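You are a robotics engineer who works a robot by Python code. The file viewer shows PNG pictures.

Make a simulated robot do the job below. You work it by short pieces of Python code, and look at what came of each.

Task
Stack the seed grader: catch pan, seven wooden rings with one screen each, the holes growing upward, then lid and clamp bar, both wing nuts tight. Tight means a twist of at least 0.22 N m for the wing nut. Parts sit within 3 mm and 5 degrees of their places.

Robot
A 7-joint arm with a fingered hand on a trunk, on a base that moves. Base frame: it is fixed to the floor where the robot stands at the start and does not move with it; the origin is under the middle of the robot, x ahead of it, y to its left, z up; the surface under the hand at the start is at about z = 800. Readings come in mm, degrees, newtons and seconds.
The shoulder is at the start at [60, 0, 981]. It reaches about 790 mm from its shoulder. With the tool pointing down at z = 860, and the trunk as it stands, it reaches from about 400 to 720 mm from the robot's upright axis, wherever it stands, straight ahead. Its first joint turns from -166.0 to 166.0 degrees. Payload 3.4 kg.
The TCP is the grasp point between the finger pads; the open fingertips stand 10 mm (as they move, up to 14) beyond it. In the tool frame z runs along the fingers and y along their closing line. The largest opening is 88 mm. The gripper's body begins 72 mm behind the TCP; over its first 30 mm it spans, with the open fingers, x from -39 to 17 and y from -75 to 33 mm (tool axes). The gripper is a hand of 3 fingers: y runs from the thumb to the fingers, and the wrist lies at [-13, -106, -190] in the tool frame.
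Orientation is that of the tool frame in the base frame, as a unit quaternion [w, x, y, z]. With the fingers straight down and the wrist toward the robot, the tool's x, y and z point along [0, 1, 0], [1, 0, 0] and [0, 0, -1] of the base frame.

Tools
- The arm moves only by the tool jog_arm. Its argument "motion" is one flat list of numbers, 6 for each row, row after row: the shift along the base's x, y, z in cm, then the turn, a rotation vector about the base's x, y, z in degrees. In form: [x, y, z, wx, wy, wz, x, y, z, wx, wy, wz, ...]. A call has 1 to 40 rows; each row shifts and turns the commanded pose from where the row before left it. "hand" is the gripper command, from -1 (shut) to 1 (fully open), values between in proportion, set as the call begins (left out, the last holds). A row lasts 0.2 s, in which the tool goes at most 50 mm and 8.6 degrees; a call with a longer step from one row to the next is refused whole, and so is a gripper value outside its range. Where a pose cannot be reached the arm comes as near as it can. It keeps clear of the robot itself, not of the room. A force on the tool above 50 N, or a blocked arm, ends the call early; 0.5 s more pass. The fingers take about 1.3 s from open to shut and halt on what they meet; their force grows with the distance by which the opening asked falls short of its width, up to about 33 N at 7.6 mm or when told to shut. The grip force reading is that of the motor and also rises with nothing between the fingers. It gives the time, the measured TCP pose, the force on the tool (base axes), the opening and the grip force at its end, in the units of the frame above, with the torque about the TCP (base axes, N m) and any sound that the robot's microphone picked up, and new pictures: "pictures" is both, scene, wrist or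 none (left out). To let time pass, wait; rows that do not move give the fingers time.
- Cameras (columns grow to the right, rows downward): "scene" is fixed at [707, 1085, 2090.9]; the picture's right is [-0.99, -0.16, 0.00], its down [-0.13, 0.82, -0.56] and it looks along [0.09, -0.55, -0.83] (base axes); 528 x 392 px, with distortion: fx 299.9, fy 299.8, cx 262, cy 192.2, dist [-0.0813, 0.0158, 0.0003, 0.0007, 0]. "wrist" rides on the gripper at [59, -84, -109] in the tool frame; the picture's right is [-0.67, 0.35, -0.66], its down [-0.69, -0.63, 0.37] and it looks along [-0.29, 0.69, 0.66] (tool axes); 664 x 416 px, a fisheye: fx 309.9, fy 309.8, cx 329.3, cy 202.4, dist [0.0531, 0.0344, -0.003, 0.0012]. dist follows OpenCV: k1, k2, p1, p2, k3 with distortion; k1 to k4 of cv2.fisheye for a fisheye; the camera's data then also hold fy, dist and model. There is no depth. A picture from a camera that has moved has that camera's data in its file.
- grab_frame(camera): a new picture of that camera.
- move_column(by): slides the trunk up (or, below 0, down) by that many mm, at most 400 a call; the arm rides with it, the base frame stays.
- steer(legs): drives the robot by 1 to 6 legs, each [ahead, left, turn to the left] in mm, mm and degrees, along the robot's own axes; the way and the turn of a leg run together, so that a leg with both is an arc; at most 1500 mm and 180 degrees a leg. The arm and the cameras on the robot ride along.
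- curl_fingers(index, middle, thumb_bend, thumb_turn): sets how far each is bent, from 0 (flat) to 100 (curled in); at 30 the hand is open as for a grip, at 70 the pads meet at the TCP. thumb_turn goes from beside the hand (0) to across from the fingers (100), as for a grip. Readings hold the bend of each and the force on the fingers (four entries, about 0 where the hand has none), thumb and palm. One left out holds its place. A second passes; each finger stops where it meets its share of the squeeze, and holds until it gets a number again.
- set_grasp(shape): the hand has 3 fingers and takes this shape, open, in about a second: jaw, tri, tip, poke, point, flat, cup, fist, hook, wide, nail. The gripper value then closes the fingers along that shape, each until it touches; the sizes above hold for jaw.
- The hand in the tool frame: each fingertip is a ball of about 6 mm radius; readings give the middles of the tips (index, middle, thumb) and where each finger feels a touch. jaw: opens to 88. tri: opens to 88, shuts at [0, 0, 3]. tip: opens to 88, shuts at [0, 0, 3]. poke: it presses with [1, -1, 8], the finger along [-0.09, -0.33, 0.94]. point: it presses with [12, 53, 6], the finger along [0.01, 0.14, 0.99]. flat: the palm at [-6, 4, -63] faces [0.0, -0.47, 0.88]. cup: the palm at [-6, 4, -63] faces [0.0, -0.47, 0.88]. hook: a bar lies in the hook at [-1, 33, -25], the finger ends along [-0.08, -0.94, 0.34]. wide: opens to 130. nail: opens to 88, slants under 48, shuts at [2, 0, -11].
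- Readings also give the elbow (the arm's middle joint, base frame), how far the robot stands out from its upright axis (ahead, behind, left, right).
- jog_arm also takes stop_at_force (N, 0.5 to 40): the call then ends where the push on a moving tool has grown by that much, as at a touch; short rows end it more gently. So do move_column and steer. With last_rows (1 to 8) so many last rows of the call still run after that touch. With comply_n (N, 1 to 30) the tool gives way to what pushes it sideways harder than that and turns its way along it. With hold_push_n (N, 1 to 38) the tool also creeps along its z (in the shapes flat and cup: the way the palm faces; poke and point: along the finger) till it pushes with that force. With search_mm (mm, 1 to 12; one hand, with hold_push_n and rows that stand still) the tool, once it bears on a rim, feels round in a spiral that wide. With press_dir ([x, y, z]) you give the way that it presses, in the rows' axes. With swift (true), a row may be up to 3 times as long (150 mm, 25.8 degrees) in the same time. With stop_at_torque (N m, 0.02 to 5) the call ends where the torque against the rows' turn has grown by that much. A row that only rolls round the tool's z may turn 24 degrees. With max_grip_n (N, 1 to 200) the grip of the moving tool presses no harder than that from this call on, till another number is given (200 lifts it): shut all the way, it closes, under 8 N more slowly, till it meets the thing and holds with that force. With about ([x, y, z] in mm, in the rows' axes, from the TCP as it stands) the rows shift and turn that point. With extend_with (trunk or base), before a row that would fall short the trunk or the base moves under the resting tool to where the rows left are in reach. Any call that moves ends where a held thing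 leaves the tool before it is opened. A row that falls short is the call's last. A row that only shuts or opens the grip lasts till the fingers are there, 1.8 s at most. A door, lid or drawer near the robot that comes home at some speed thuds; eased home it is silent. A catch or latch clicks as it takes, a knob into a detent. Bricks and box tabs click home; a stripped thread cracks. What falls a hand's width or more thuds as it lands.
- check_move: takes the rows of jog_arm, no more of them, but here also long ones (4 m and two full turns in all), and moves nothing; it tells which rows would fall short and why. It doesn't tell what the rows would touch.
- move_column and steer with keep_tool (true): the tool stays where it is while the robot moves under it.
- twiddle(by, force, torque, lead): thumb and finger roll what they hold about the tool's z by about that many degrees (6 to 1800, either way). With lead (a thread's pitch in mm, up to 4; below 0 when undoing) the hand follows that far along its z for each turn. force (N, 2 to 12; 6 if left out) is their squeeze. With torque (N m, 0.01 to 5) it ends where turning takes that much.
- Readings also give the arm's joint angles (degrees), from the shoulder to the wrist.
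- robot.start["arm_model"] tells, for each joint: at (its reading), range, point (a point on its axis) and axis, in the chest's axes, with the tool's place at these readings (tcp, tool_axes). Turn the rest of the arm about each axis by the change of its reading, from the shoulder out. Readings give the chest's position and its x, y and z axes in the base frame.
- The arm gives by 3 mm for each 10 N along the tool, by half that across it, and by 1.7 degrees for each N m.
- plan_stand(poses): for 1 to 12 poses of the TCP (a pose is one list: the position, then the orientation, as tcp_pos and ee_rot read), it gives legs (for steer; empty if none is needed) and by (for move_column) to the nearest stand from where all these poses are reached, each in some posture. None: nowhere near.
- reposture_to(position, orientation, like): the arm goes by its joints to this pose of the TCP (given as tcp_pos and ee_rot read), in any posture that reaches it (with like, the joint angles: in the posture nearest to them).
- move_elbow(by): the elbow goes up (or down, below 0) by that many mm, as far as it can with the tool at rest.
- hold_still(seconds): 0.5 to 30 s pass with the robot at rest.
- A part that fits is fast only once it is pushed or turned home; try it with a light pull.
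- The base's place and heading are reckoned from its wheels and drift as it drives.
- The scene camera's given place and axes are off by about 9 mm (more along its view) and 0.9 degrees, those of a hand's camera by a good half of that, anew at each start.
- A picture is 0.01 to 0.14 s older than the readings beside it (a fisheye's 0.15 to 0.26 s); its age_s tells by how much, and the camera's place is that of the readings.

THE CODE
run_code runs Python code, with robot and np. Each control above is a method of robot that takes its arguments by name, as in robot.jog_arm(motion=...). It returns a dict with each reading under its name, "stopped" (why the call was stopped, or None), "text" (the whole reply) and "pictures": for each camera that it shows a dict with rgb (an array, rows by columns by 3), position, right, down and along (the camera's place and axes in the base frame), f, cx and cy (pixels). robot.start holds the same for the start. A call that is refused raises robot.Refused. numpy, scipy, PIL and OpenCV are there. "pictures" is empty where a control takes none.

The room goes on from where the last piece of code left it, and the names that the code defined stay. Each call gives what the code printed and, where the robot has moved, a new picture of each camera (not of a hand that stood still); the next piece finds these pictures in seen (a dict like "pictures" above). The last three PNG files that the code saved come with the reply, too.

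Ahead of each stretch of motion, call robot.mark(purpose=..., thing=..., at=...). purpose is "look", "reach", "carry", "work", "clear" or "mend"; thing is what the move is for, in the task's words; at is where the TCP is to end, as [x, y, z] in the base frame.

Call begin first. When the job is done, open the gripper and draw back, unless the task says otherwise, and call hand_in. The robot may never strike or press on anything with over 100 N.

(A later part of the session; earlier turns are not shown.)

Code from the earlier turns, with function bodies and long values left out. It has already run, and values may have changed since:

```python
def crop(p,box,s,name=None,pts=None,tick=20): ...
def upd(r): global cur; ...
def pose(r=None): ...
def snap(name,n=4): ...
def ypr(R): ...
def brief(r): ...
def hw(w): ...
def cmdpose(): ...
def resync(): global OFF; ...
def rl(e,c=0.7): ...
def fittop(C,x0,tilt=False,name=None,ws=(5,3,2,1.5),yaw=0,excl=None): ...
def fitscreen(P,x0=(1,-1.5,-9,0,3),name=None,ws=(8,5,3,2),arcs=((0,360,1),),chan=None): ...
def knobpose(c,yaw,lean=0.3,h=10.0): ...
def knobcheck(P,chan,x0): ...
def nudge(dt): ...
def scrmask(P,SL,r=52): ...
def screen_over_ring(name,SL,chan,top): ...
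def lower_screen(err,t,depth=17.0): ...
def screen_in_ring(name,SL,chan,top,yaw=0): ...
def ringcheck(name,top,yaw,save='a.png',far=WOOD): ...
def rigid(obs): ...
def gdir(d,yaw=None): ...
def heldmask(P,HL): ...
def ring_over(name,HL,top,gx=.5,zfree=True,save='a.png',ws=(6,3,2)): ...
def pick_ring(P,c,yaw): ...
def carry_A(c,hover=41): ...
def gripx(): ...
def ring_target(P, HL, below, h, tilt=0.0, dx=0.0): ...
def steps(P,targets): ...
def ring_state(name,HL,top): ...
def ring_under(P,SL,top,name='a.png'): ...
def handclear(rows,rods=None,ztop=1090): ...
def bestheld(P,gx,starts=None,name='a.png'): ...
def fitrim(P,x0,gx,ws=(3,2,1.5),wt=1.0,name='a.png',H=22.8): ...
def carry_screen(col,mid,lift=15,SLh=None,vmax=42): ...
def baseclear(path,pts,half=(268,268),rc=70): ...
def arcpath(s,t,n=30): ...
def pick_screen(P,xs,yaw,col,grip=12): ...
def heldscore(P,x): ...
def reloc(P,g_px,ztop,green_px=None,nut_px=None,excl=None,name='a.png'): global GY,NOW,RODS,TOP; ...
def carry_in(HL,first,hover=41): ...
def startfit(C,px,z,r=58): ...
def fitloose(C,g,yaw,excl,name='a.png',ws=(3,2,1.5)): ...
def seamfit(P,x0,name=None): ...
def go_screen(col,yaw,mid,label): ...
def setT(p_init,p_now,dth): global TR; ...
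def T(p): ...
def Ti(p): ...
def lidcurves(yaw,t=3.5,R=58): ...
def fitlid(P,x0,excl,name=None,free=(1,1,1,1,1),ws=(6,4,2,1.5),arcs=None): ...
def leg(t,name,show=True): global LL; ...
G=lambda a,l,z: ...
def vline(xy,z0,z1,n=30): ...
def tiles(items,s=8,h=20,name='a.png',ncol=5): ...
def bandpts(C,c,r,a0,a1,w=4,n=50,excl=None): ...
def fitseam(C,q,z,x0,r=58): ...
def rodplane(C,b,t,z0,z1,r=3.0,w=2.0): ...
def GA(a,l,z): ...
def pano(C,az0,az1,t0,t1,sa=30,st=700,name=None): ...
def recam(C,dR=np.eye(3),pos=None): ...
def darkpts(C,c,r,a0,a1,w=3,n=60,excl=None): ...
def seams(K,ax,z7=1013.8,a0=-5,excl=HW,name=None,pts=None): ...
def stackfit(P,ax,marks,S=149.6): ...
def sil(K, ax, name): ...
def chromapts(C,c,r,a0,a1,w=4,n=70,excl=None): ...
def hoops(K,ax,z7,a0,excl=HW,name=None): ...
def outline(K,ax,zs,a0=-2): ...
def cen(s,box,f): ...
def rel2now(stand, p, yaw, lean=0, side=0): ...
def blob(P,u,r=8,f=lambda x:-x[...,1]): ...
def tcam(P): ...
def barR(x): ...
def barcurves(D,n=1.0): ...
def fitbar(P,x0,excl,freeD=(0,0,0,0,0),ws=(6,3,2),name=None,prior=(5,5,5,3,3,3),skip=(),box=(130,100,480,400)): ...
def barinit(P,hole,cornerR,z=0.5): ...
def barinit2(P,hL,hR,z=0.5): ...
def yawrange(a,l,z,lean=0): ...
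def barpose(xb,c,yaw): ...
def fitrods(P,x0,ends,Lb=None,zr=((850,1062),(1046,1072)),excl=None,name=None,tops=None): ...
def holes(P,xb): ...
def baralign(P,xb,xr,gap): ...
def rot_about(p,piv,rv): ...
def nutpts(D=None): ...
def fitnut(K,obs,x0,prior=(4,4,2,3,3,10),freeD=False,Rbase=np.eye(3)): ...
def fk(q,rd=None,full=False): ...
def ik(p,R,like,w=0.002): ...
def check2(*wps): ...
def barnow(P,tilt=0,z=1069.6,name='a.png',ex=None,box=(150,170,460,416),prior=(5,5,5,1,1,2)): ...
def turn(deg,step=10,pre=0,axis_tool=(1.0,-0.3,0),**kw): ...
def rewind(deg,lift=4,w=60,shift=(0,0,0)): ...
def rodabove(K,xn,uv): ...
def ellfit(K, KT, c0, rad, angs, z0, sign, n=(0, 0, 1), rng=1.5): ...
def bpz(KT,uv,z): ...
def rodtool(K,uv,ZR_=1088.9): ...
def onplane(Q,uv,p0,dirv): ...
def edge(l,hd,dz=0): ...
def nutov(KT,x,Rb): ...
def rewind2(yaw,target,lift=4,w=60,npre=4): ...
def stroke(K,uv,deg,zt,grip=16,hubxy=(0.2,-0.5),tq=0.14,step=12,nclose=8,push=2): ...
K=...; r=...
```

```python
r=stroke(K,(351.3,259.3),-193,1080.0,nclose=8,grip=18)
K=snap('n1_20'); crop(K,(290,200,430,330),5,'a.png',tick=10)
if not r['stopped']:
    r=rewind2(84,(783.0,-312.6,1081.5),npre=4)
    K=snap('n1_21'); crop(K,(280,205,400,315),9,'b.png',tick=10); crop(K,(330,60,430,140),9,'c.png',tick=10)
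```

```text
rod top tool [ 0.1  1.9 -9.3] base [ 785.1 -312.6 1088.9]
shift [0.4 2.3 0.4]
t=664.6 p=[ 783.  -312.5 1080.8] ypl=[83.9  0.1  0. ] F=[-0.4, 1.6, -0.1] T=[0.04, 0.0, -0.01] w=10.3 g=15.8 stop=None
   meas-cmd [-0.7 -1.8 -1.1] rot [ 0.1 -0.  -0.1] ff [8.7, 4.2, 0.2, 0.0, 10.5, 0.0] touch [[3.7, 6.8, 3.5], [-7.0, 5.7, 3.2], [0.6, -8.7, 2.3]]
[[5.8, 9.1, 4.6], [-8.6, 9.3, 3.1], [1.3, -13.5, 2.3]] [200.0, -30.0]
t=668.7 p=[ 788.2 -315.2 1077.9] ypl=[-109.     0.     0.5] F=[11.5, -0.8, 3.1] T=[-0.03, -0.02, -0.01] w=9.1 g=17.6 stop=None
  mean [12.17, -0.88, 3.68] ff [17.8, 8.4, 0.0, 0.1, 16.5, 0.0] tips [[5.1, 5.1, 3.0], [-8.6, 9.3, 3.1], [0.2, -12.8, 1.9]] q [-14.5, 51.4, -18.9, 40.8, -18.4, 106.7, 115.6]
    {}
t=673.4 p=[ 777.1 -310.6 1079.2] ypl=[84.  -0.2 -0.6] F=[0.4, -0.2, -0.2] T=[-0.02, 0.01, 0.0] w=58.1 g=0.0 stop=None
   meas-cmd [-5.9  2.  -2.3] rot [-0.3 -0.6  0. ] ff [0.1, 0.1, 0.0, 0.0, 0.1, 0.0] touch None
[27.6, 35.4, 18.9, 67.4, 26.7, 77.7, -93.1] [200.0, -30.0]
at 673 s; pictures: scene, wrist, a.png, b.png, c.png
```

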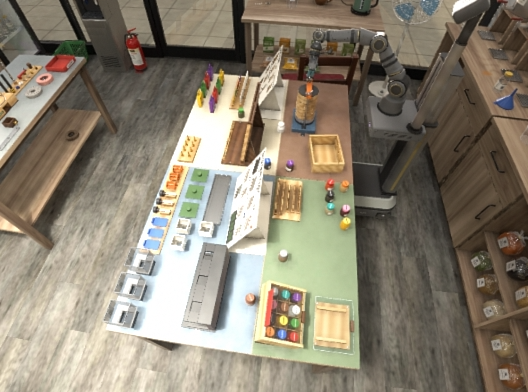

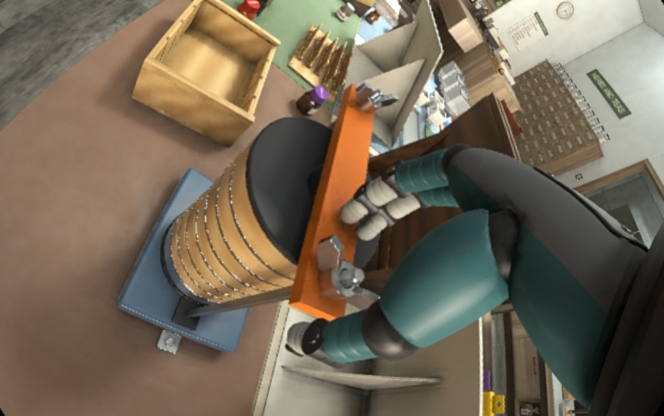

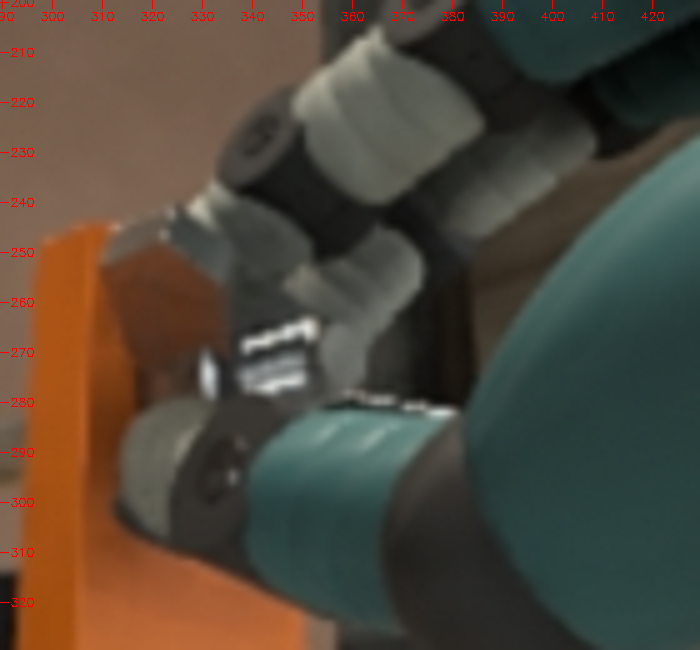

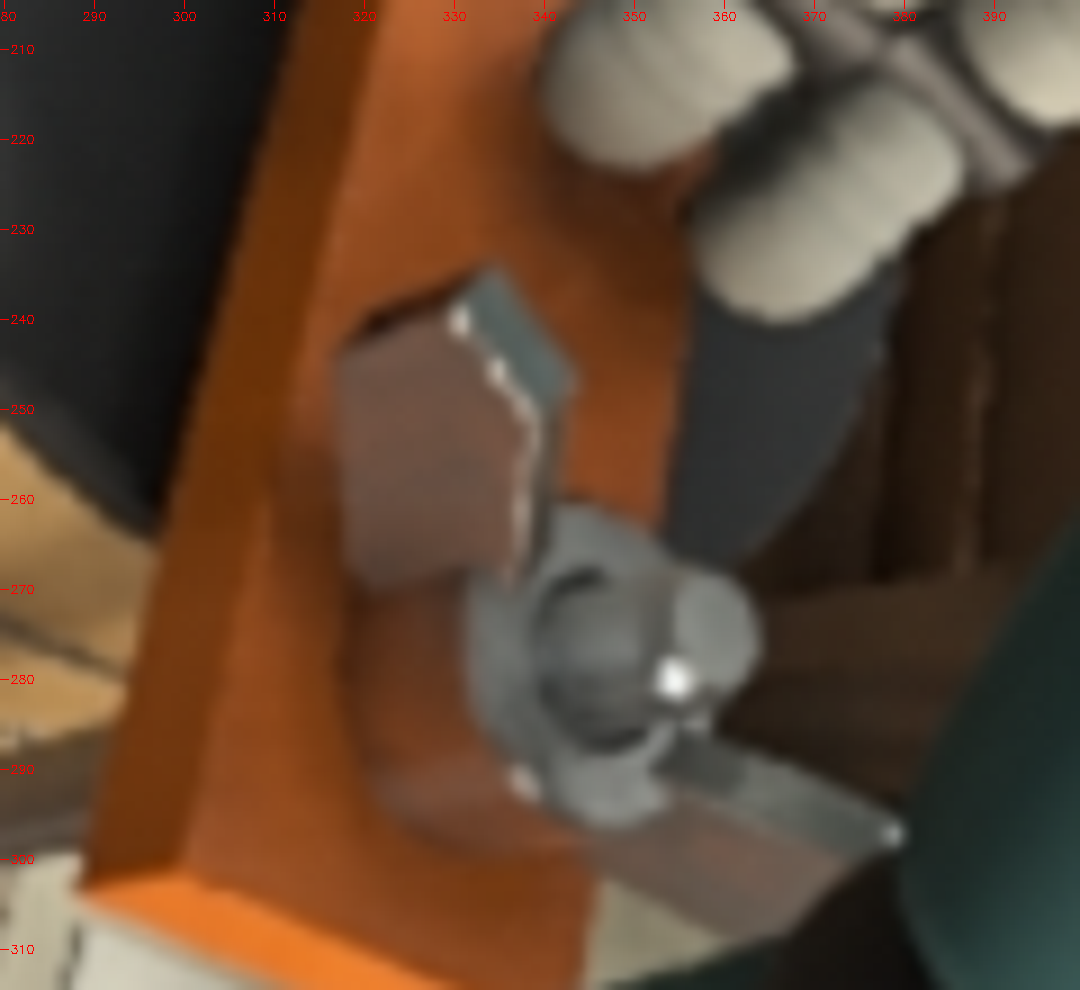

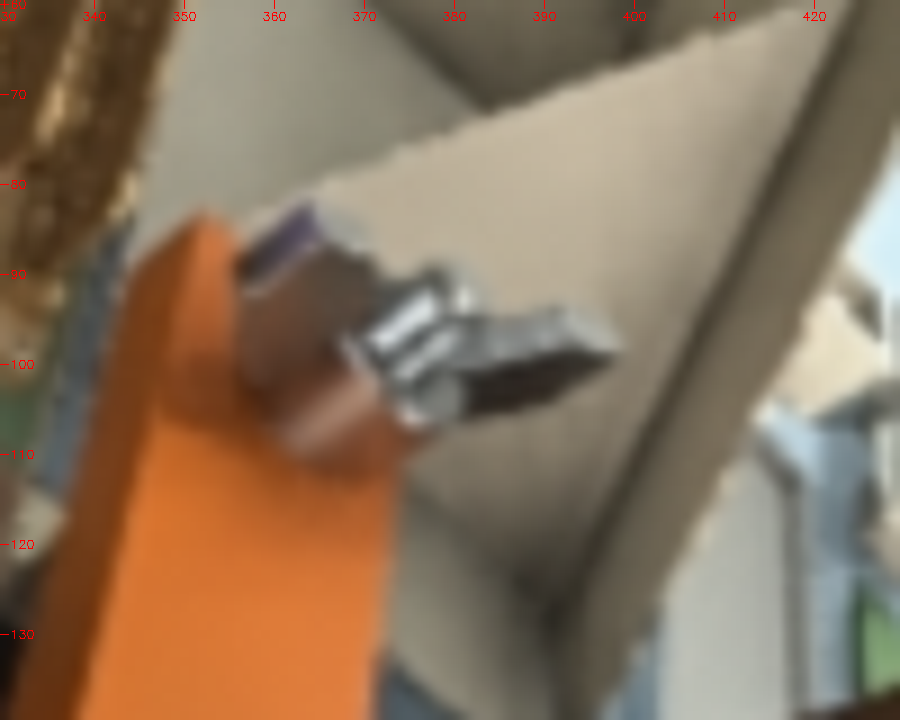

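```python
HUBF=np.array([-4.7,-0.3,0.])
def tqrod(r,hub=HUBF):
    p,R=pose(r); F=np.array(r.get('mean force') or r['contact_force']); a=R@hub/1000
    return r['torque'][2]-(a[0]*F[1]-a[1]*F[0])
def fork(rows,hub=HUBF,**kw):
    p,R=cmdpose(); ab=R@hub
    r=upd(robot.jog_arm(motion=[float(v) for v in np.ravel(rows)],about=[float(v) for v in ab],**kw)); brief(r); resync()
    print('  mean',r.get('mean force'),'ff',r['finger forces'],'tips',r['fingertips'],'touch',r.get('touch'),'range',r["joints allow a turn about the tool's z of"],'tq rod',round(tqrod(r),3))
    t=r['text'].split('chest axes')[1].split('\n',1); print('  ',t[1] if len(t)>1 else '')
    return r
T_=rodtool(K,(359.3,274.5)); p,R=pose()
d=R@np.array([T_[0]-HUBF[0],T_[1]-HUBF[1],0]); d[2]=1085.3-p[2]; print(d)
rows=[[*(d/20),0,0,-6],[*(d/20),0,0,-10],[0,0,0,0,0,-10],[0,0,0,0,0,-10],[0,0,0,0,0,-10],[0]*6,[0]*6]
r=fork(rows,hand=hw(20),max_grip_n=200)
K=snap('n1_22'); crop(K,(290,200,430,330),7,'b.png',tick=10)
```

```text
rod top tool [-6.9 -1.6 -9.7] base [ 783.7 -312.9 1089. ]
[ 2.  -1.6  6.1]
Traceback (most recent call last):
  File "code319", line 14, in <module>
    r=fork(rows,hand=hw(20),max_grip_n=200)
  File "code319", line 7, in fork
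    r=upd(robot.jog_arm(motion=[float(v) for v in np.ravel(rows)],about=[float(v) for v in ab],**kw)); brief(r); resync()
          ~~~~~~~~~~~~~^^^^^^^^^^^^^^^^^^^^^^^^^^^^^^^^^^^^^^^^^^^^^^^^^^^^^^^^^^^^^^^^^^^^^^^^^^^^^
Refused: row 2 steps farther than a row can; nothing moved
at 673 s; pictures: scene, wrist
```

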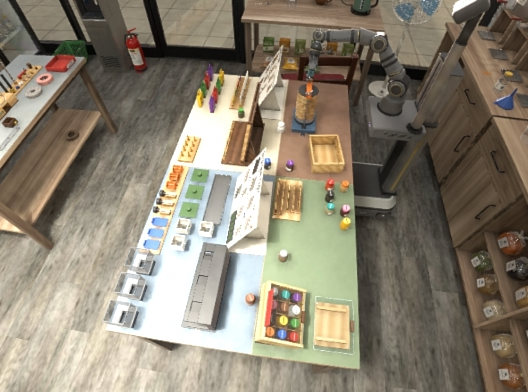

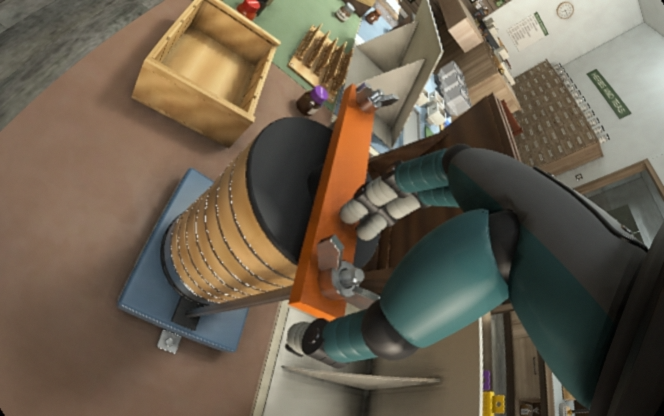

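```python
rows=[[*(d/20),0,0,-6],[*(d/20),0,0,-8]]+[[0,0,0,0,0,-8]]*4+[[0]*6]*2
r=fork(rows,hand=hw(20),max_grip_n=200)
K=snap('n1_22'); crop(K,(290,200,430,330),7,'b.png',tick=10)
```

```text
t=675.3 p=[ 780.7 -308.6 1087.8] ypl=[38.2  0.3 -0.5] F=[0.0, 0.9, -0.4] T=[-0.03, -0.03, -0.02] w=19.9 g=0.0 stop=None
  mean [0.36, -0.05, -0.31] ff [0.1, 0.1, 0.0, 0.1, 0.1, 0.0] tips [[4.6, 15.9, 3.0], [-9.3, 15.7, 3.5], [0.7, -17.1, 2.1]] touch None range [150.0, -80.0] tq rod -0.021
at 675 s; pictures: scene, wrist, b.png
```

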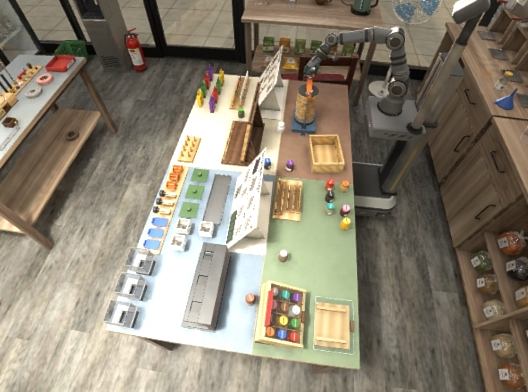

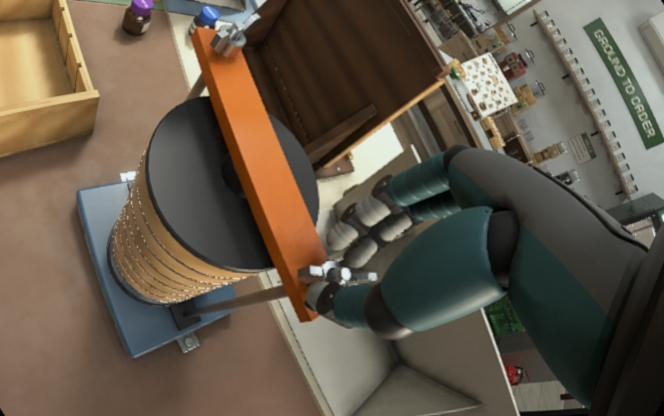

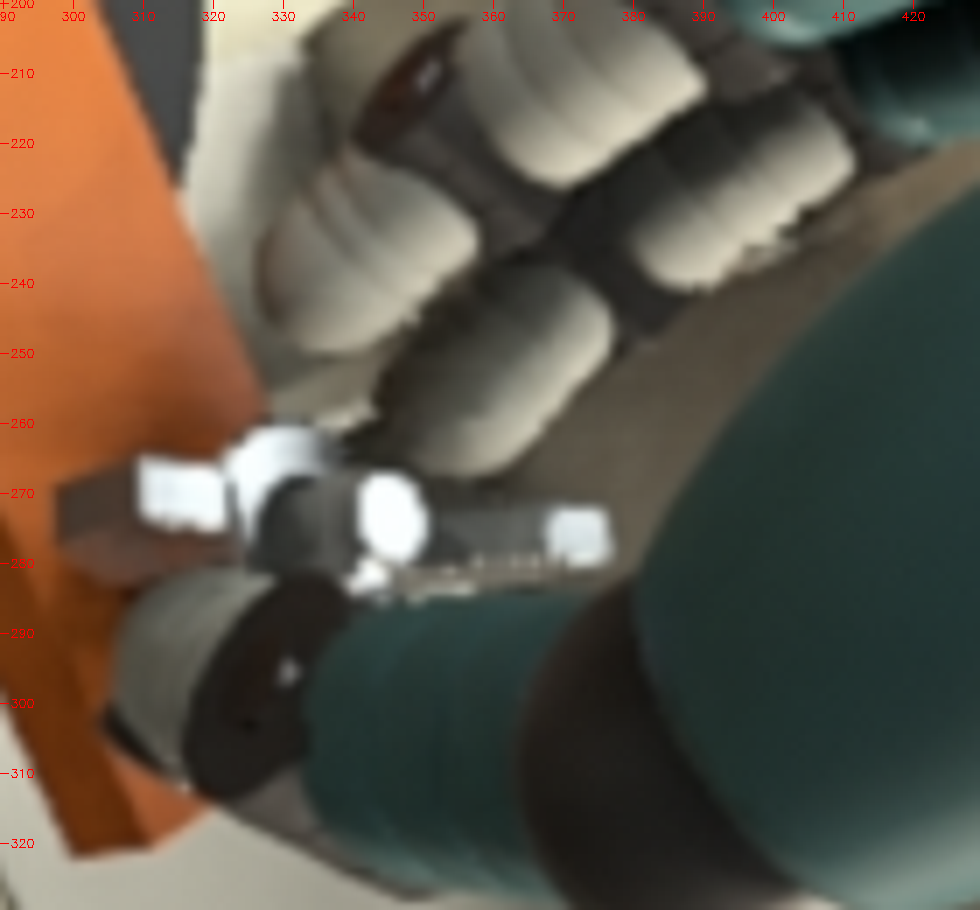

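```python
T_=rodtool(K,(345.4,273.5)); p,R=pose()
HUBF=np.array([-4.4,-0.6,0.])
d=R@np.array([T_[0]-HUBF[0],T_[1]-HUBF[1],0]); d[2]=1085.3-p[2]; print(d)
rows=[[*(d/10),0,0,-3]]+[[0,0,0,0,0,-6]]*24+[[0]*6]*2
r=fork(rows,hub=HUBF,stop_at_torque=0.12)
K=snap('n1_23'); crop(K,(290,200,430,330),7,'b.png',tick=10)
```

```text
rod top tool [-5.5  0.1 -1.1] base [ 784.2 -312.9 1089. ]
[ 1.3 -0.4 -2.5]
t=680.9 p=[ 788.5 -313.9 1082.8] ypl=[-108.6    0.    -0.8] F=[-1.2, 1.1, 1.4] T=[0.04, 0.02, 0.04] w=20.2 g=0.0 stop=None
  mean [-1.92, 2.0, 0.99] ff [0.0, 0.0, 0.0, 0.1, 2.1, 0.0] tips [[4.6, 15.9, 3.0], [-9.3, 15.7, 3.5], [0.7, -17.1, 2.1]] touch [None, None, [4.4, -13.3, 2.1]] range [0.0, -210.0] tq rod 0.045
at 681 s; pictures: scene, wrist, b.png
```

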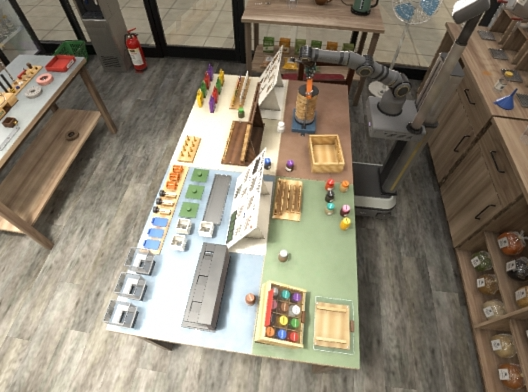

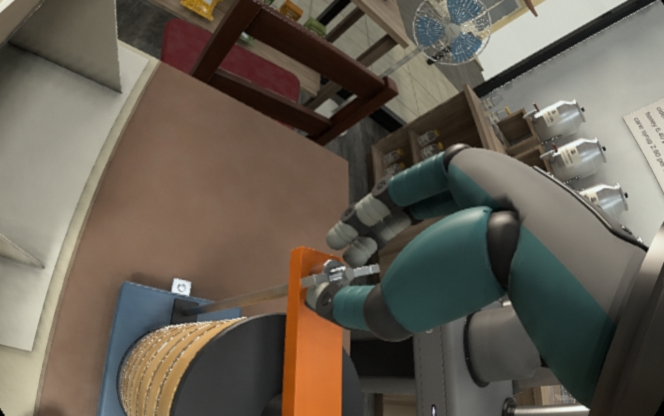

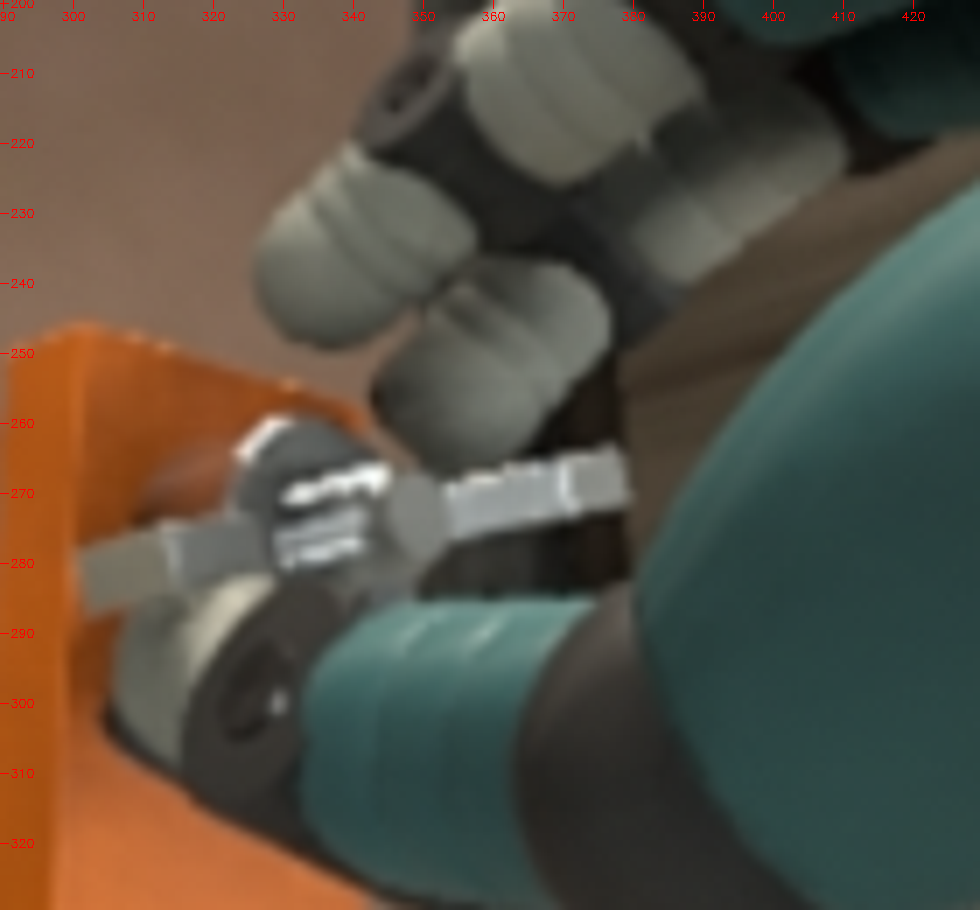

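```python
def forkback(yaw,dz=0,shift=(0,0)):
    y0=ypr(cmdpose()[1])[0]; deg=(yaw+6-y0)%360-16; n=int(np.ceil(deg/22))
    rows=[[0,0,0.9,0,0,8]]*2+[[0,0,0,0,0,deg/n]]*n+[[shift[0]/10,shift[1]/10,-0.7,0,0,0],[0,0,-0.7,0,0,-3],[0,0,-0.4+dz/10,0,0,-3],[0]*6,[0]*6]
    return fork(rows,hub=HUBF)
r=forkback(84,dz=0.8)
K=snap('n1_24'); crop(K,(290,200,430,330),7,'b.png',tick=10); crop(K,(330,60,430,140),9,'c.png',tick=10)
```

```text
t=684.3 p=[ 780.4 -312.1 1085.1] ypl=[83.7 -0.1 -0.6] F=[0.5, 0.0, -0.4] T=[-0.04, 0.0, -0.03] w=20.5 g=0.0 stop=None
  mean [0.31, 0.08, 0.27] ff [0.0, 0.0, 0.0, 0.0, 0.0, 0.0] tips [[4.6, 15.9, 3.0], [-9.3, 15.7, 3.5], [-0.2, -15.5, 1.9]] touch None range [200.0, -30.0] tq rod -0.031
at 684 s; pictures: scene, wrist, b.png, c.png
```

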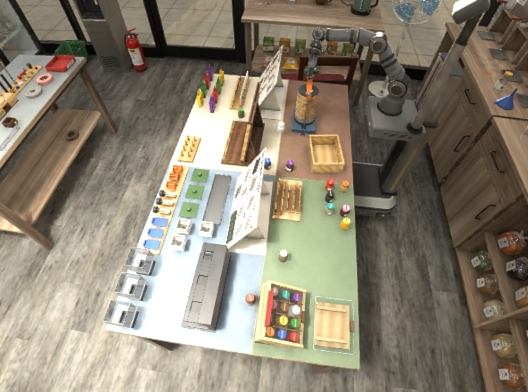

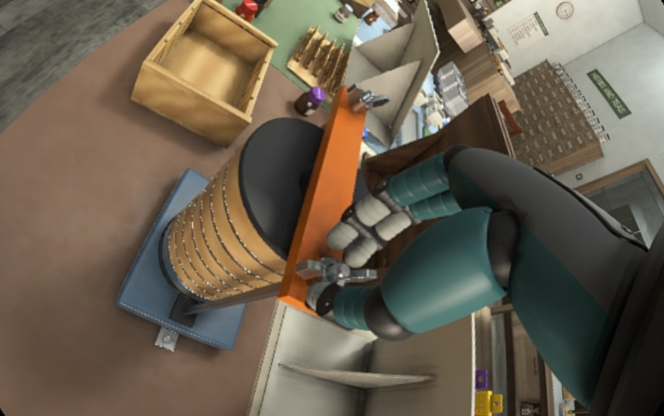

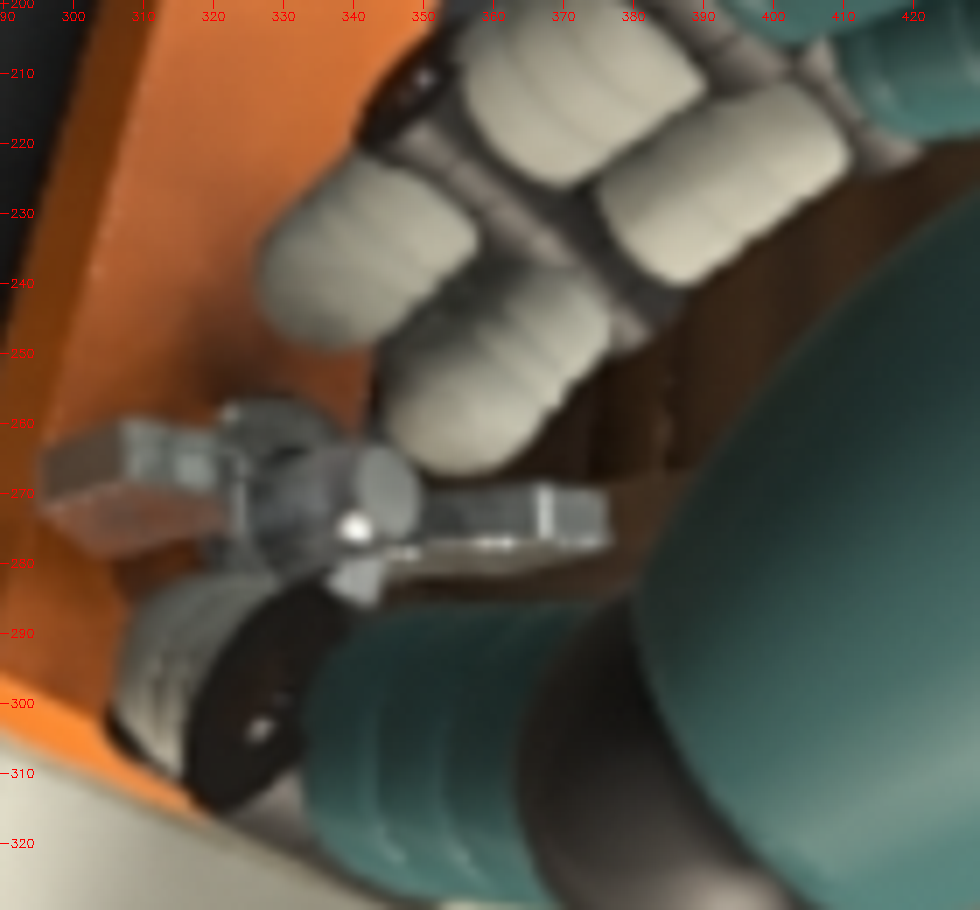

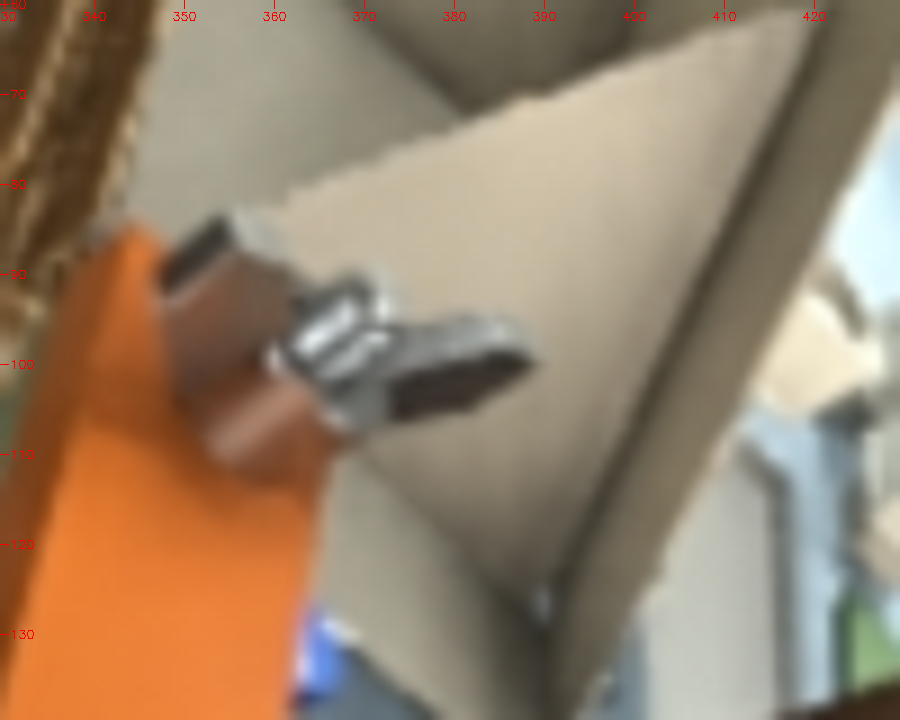

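```python
T_=rodtool(K,(344.7,269.3)); p,R=pose()
d=R@np.array([T_[0]-HUBF[0],T_[1]-HUBF[1],0]); d[2]=1085.0-p[2]; print(d)
rows=[[*(d/10),0,0,-6.5]]+[[0,0,0,0,0,-6.4]]*29+[[0]*6]*2
r=fork(rows,hub=HUBF,stop_at_torque=0.12)
K=snap('n1_25'); crop(K,(290,200,430,330),7,'b.png',tick=10)
```

```text
rod top tool [-2.5 -0.5 -3.8] base [ 782.8 -312.8 1088.9]
[-1.9  0.3 -0.1]
t=691.3 p=[ 788.  -315.  1084.3] ypl=[-108.3   -0.    -0.6] F=[1.6, 0.3, 0.7] T=[0.02, 0.0, 0.03] w=20.8 g=0.1 stop=None
  mean [0.41, 0.15, 0.91] ff [0.0, 1.4, 0.1, 0.1, 0.8, 0.1] tips [[4.6, 15.9, 3.0], [-9.9, 16.0, 2.4], [-0.3, -17.4, 2.0]] touch [None, [-12.9, 12.8, 3.2], [4.0, -12.6, 1.5]] range [0.0, -220.0] tq rod 0.031
at 691 s; pictures: scene, wrist, b.png
```

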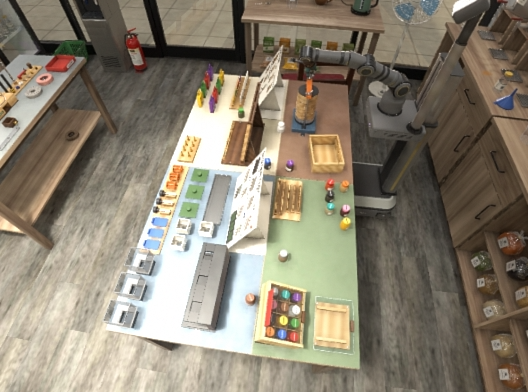

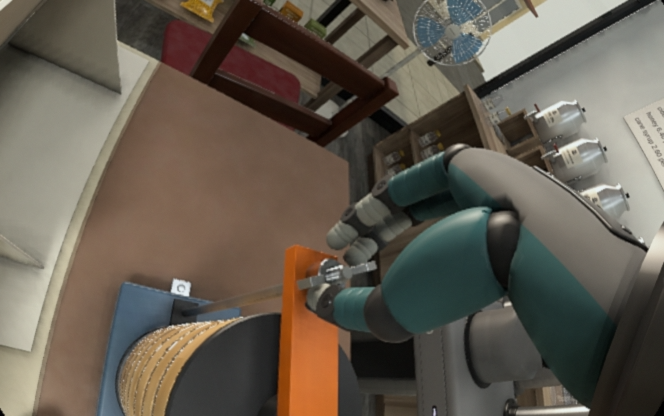

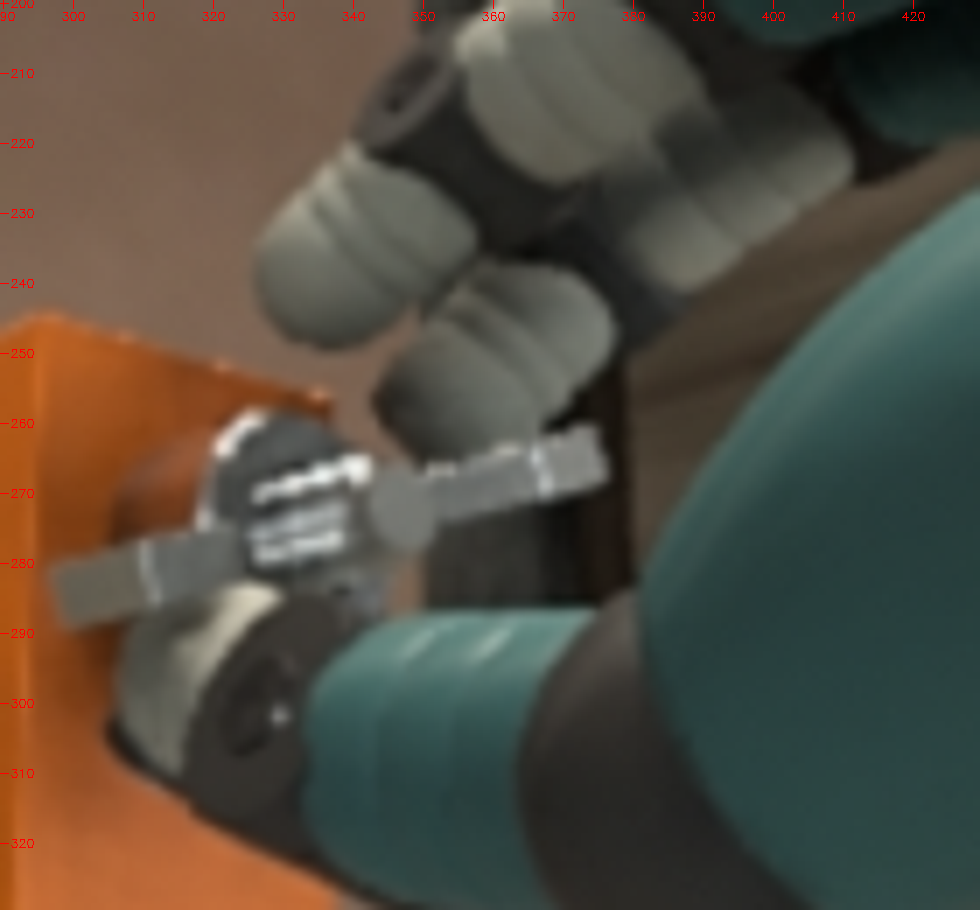

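```python
r=forkback(84,dz=-0.5)
K=snap('n1_26',8); crop(K,(280,200,420,330),7,'b.png',tick=10)
tiles([('n1_13',(360,92)),('n1_19',(361,92)),('n1_21',(367,99)),('n1_24',(358,100)),('n1_26',(358,100))],s=9,h=22,ncol=5,name='c.png')
```

```text
t=694.8 p=[ 778.3 -313.1 1083.2] ypl=[83.9 -0.2 -0.7] F=[-0.5, -0.5, 0.4] T=[0.04, 0.02, -0.04] w=21.0 g=0.1 stop=None
  mean [0.31, 0.03, -0.12] ff [0.1, 0.1, 0.1, 0.0, 0.0, 0.1] tips [[4.6, 15.9, 3.0], [-9.9, 16.0, 2.4], [-0.1, -16.0, 1.6]] touch None range [200.0, -30.0] tq rod -0.04
at 695 s; pictures: scene, wrist, b.png, c.png
```

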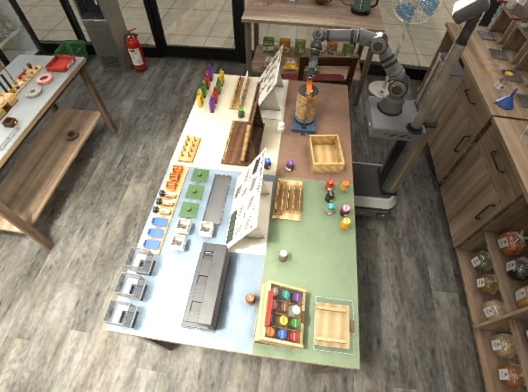

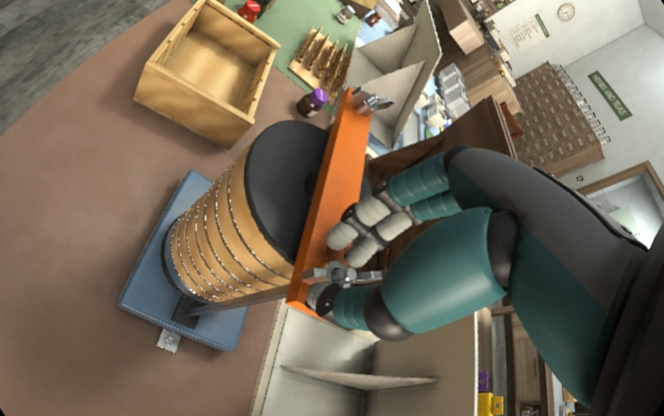

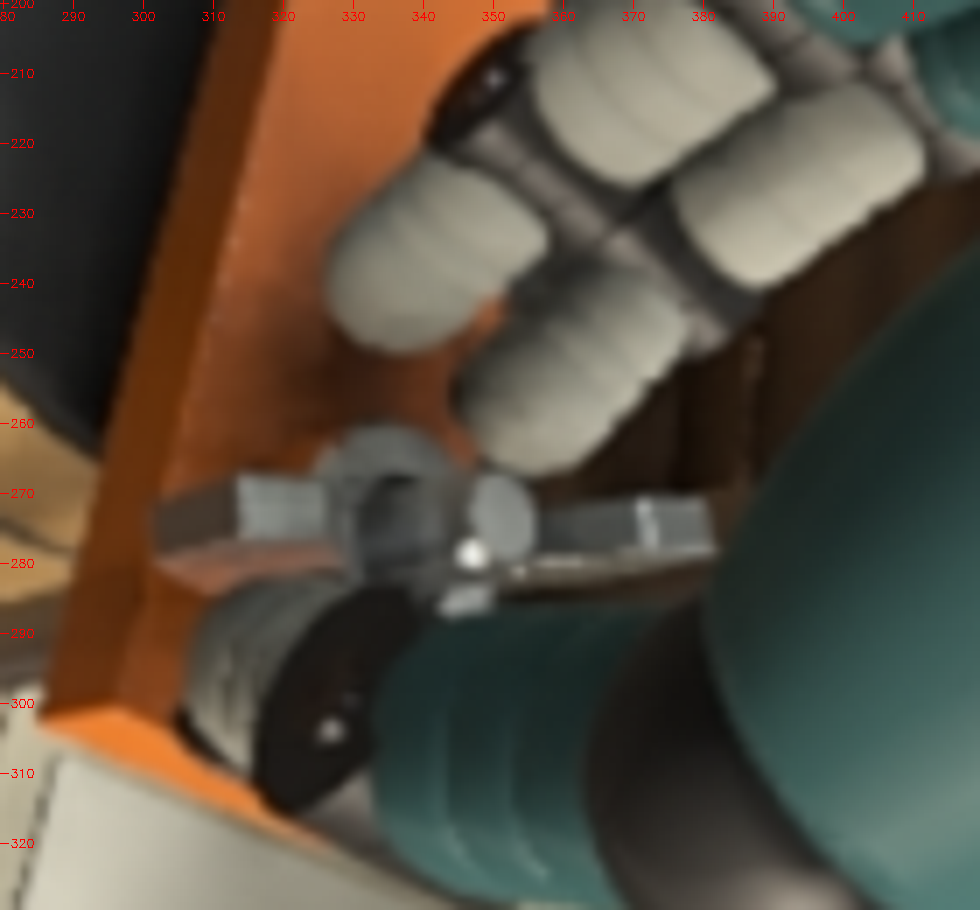

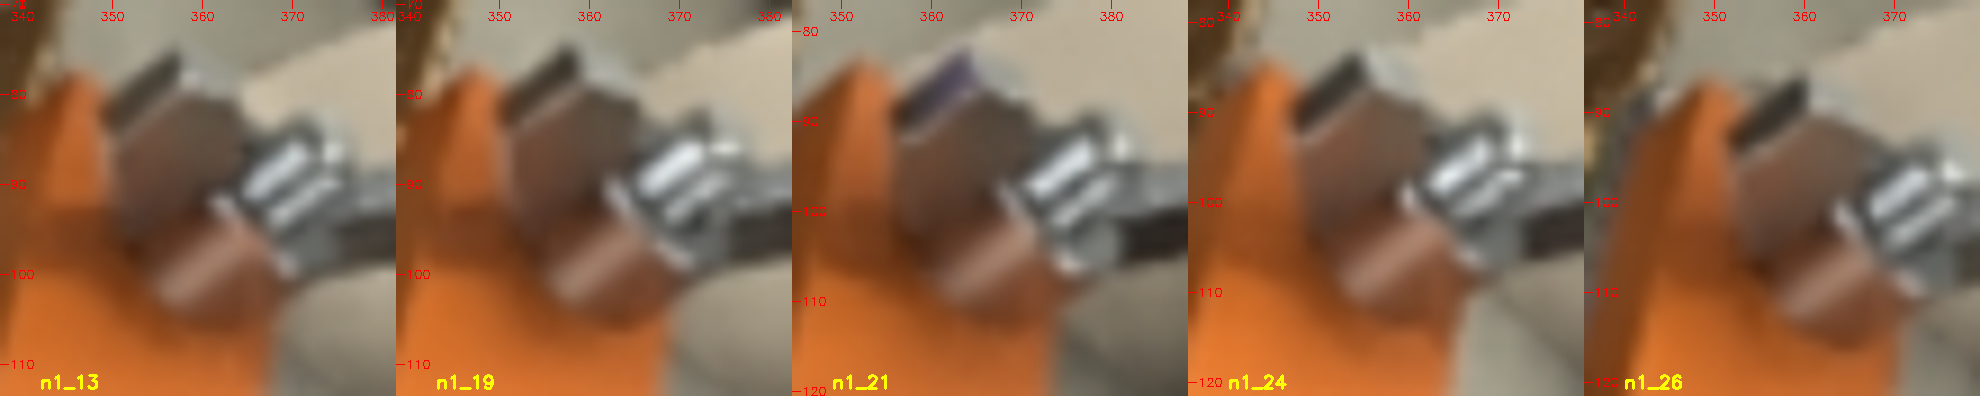

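```python
T_=rodtool(K,(351.2,273.2)); p,R=pose()
d=R@np.array([T_[0]-HUBF[0],T_[1]-HUBF[1],0]); d[2]=1083.8-p[2]; d[:2]*=0.5; print(d)
rows=[[*(d/10),0,0,-6.5]]+[[0,0,0,0,0,-6.4]]*29+[[0]*6]*2
r=fork(rows,hub=HUBF,stop_at_torque=0.12)
K=snap('n1_27'); crop(K,(290,200,430,330),7,'b.png',tick=10)
```

```text
rod top tool [-5.3 -1.1 -5.7] base [ 783.4 -314.7 1089. ]
[ 0.4 -0.3  0.6]
t=701.4 p=[ 787.4 -315.1 1086.5] ypl=[-107.9   -0.    -0.7] F=[2.0, -0.4, 1.0] T=[0.01, 0.01, 0.07] w=19.0 g=0.3 stop=None
  mean [0.45, -0.72, 1.05] ff [0.0, 2.7, 0.0, 0.1, 1.5, 0.1] tips [[5.2, 12.3, 3.0], [-9.0, 15.7, 4.3], [-1.6, -15.9, 1.8]] touch [None, [-11.8, 14.1, 4.6], [3.4, -13.0, 1.4]] range [0.0, -220.0] tq rod 0.068
at 701 s; pictures: scene, wrist, b.png
```

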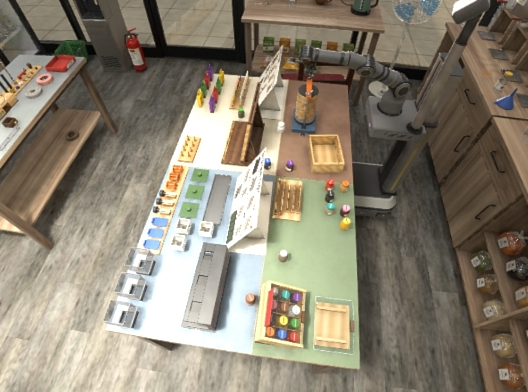

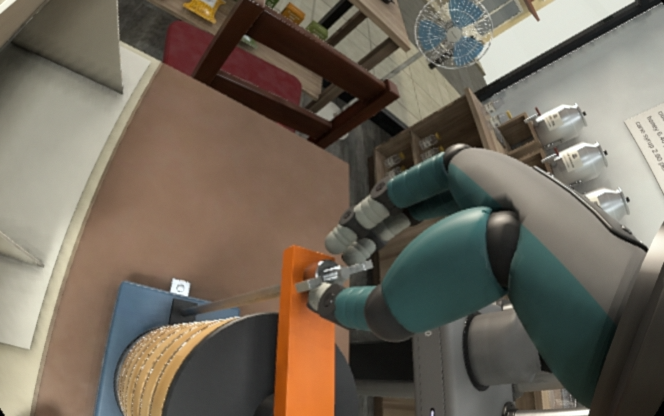

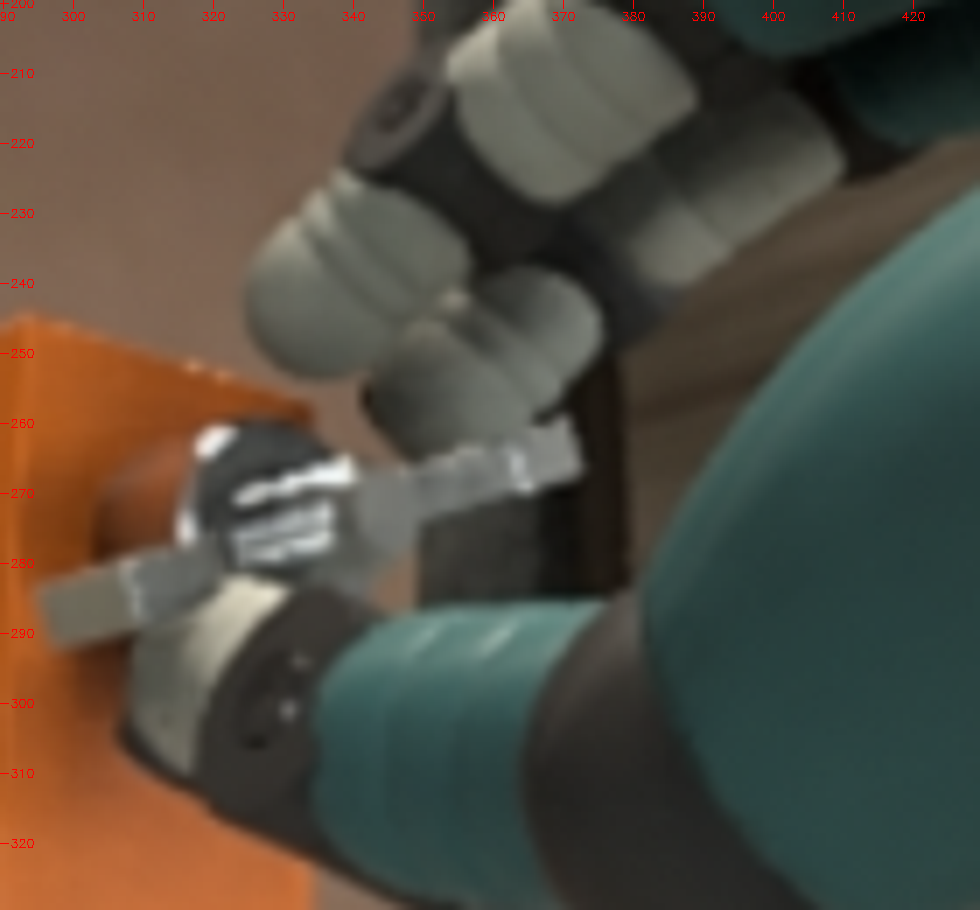

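```python
r=forkback(80,dz=-2.0)
K=snap('n1_28',8); crop(K,(280,200,420,330),7,'b.png',tick=10)
tiles([('n1_21',(367,99)),('n1_24',(358,100)),('n1_26',(363,102)),('n1_28',(350,95))],s=9,h=26,ncol=4,name='c.png')
```

```text
t=704.8 p=[ 779.2 -312.3 1084.5] ypl=[79.8 -0.  -0.8] F=[-0.6, 0.4, -0.9] T=[-0.01, 0.03, -0.02] w=20.9 g=0.1 stop=None
  mean [0.15, -0.04, -0.4] ff [0.0, 0.2, 0.1, 0.0, 0.0, 0.0] tips [[4.8, 16.5, 3.4], [-8.6, 16.0, 3.7], [0.4, -15.5, 1.8]] touch None range [190.0, -40.0] tq rod -0.02
at 705 s; pictures: scene, wrist, b.png, c.png
```

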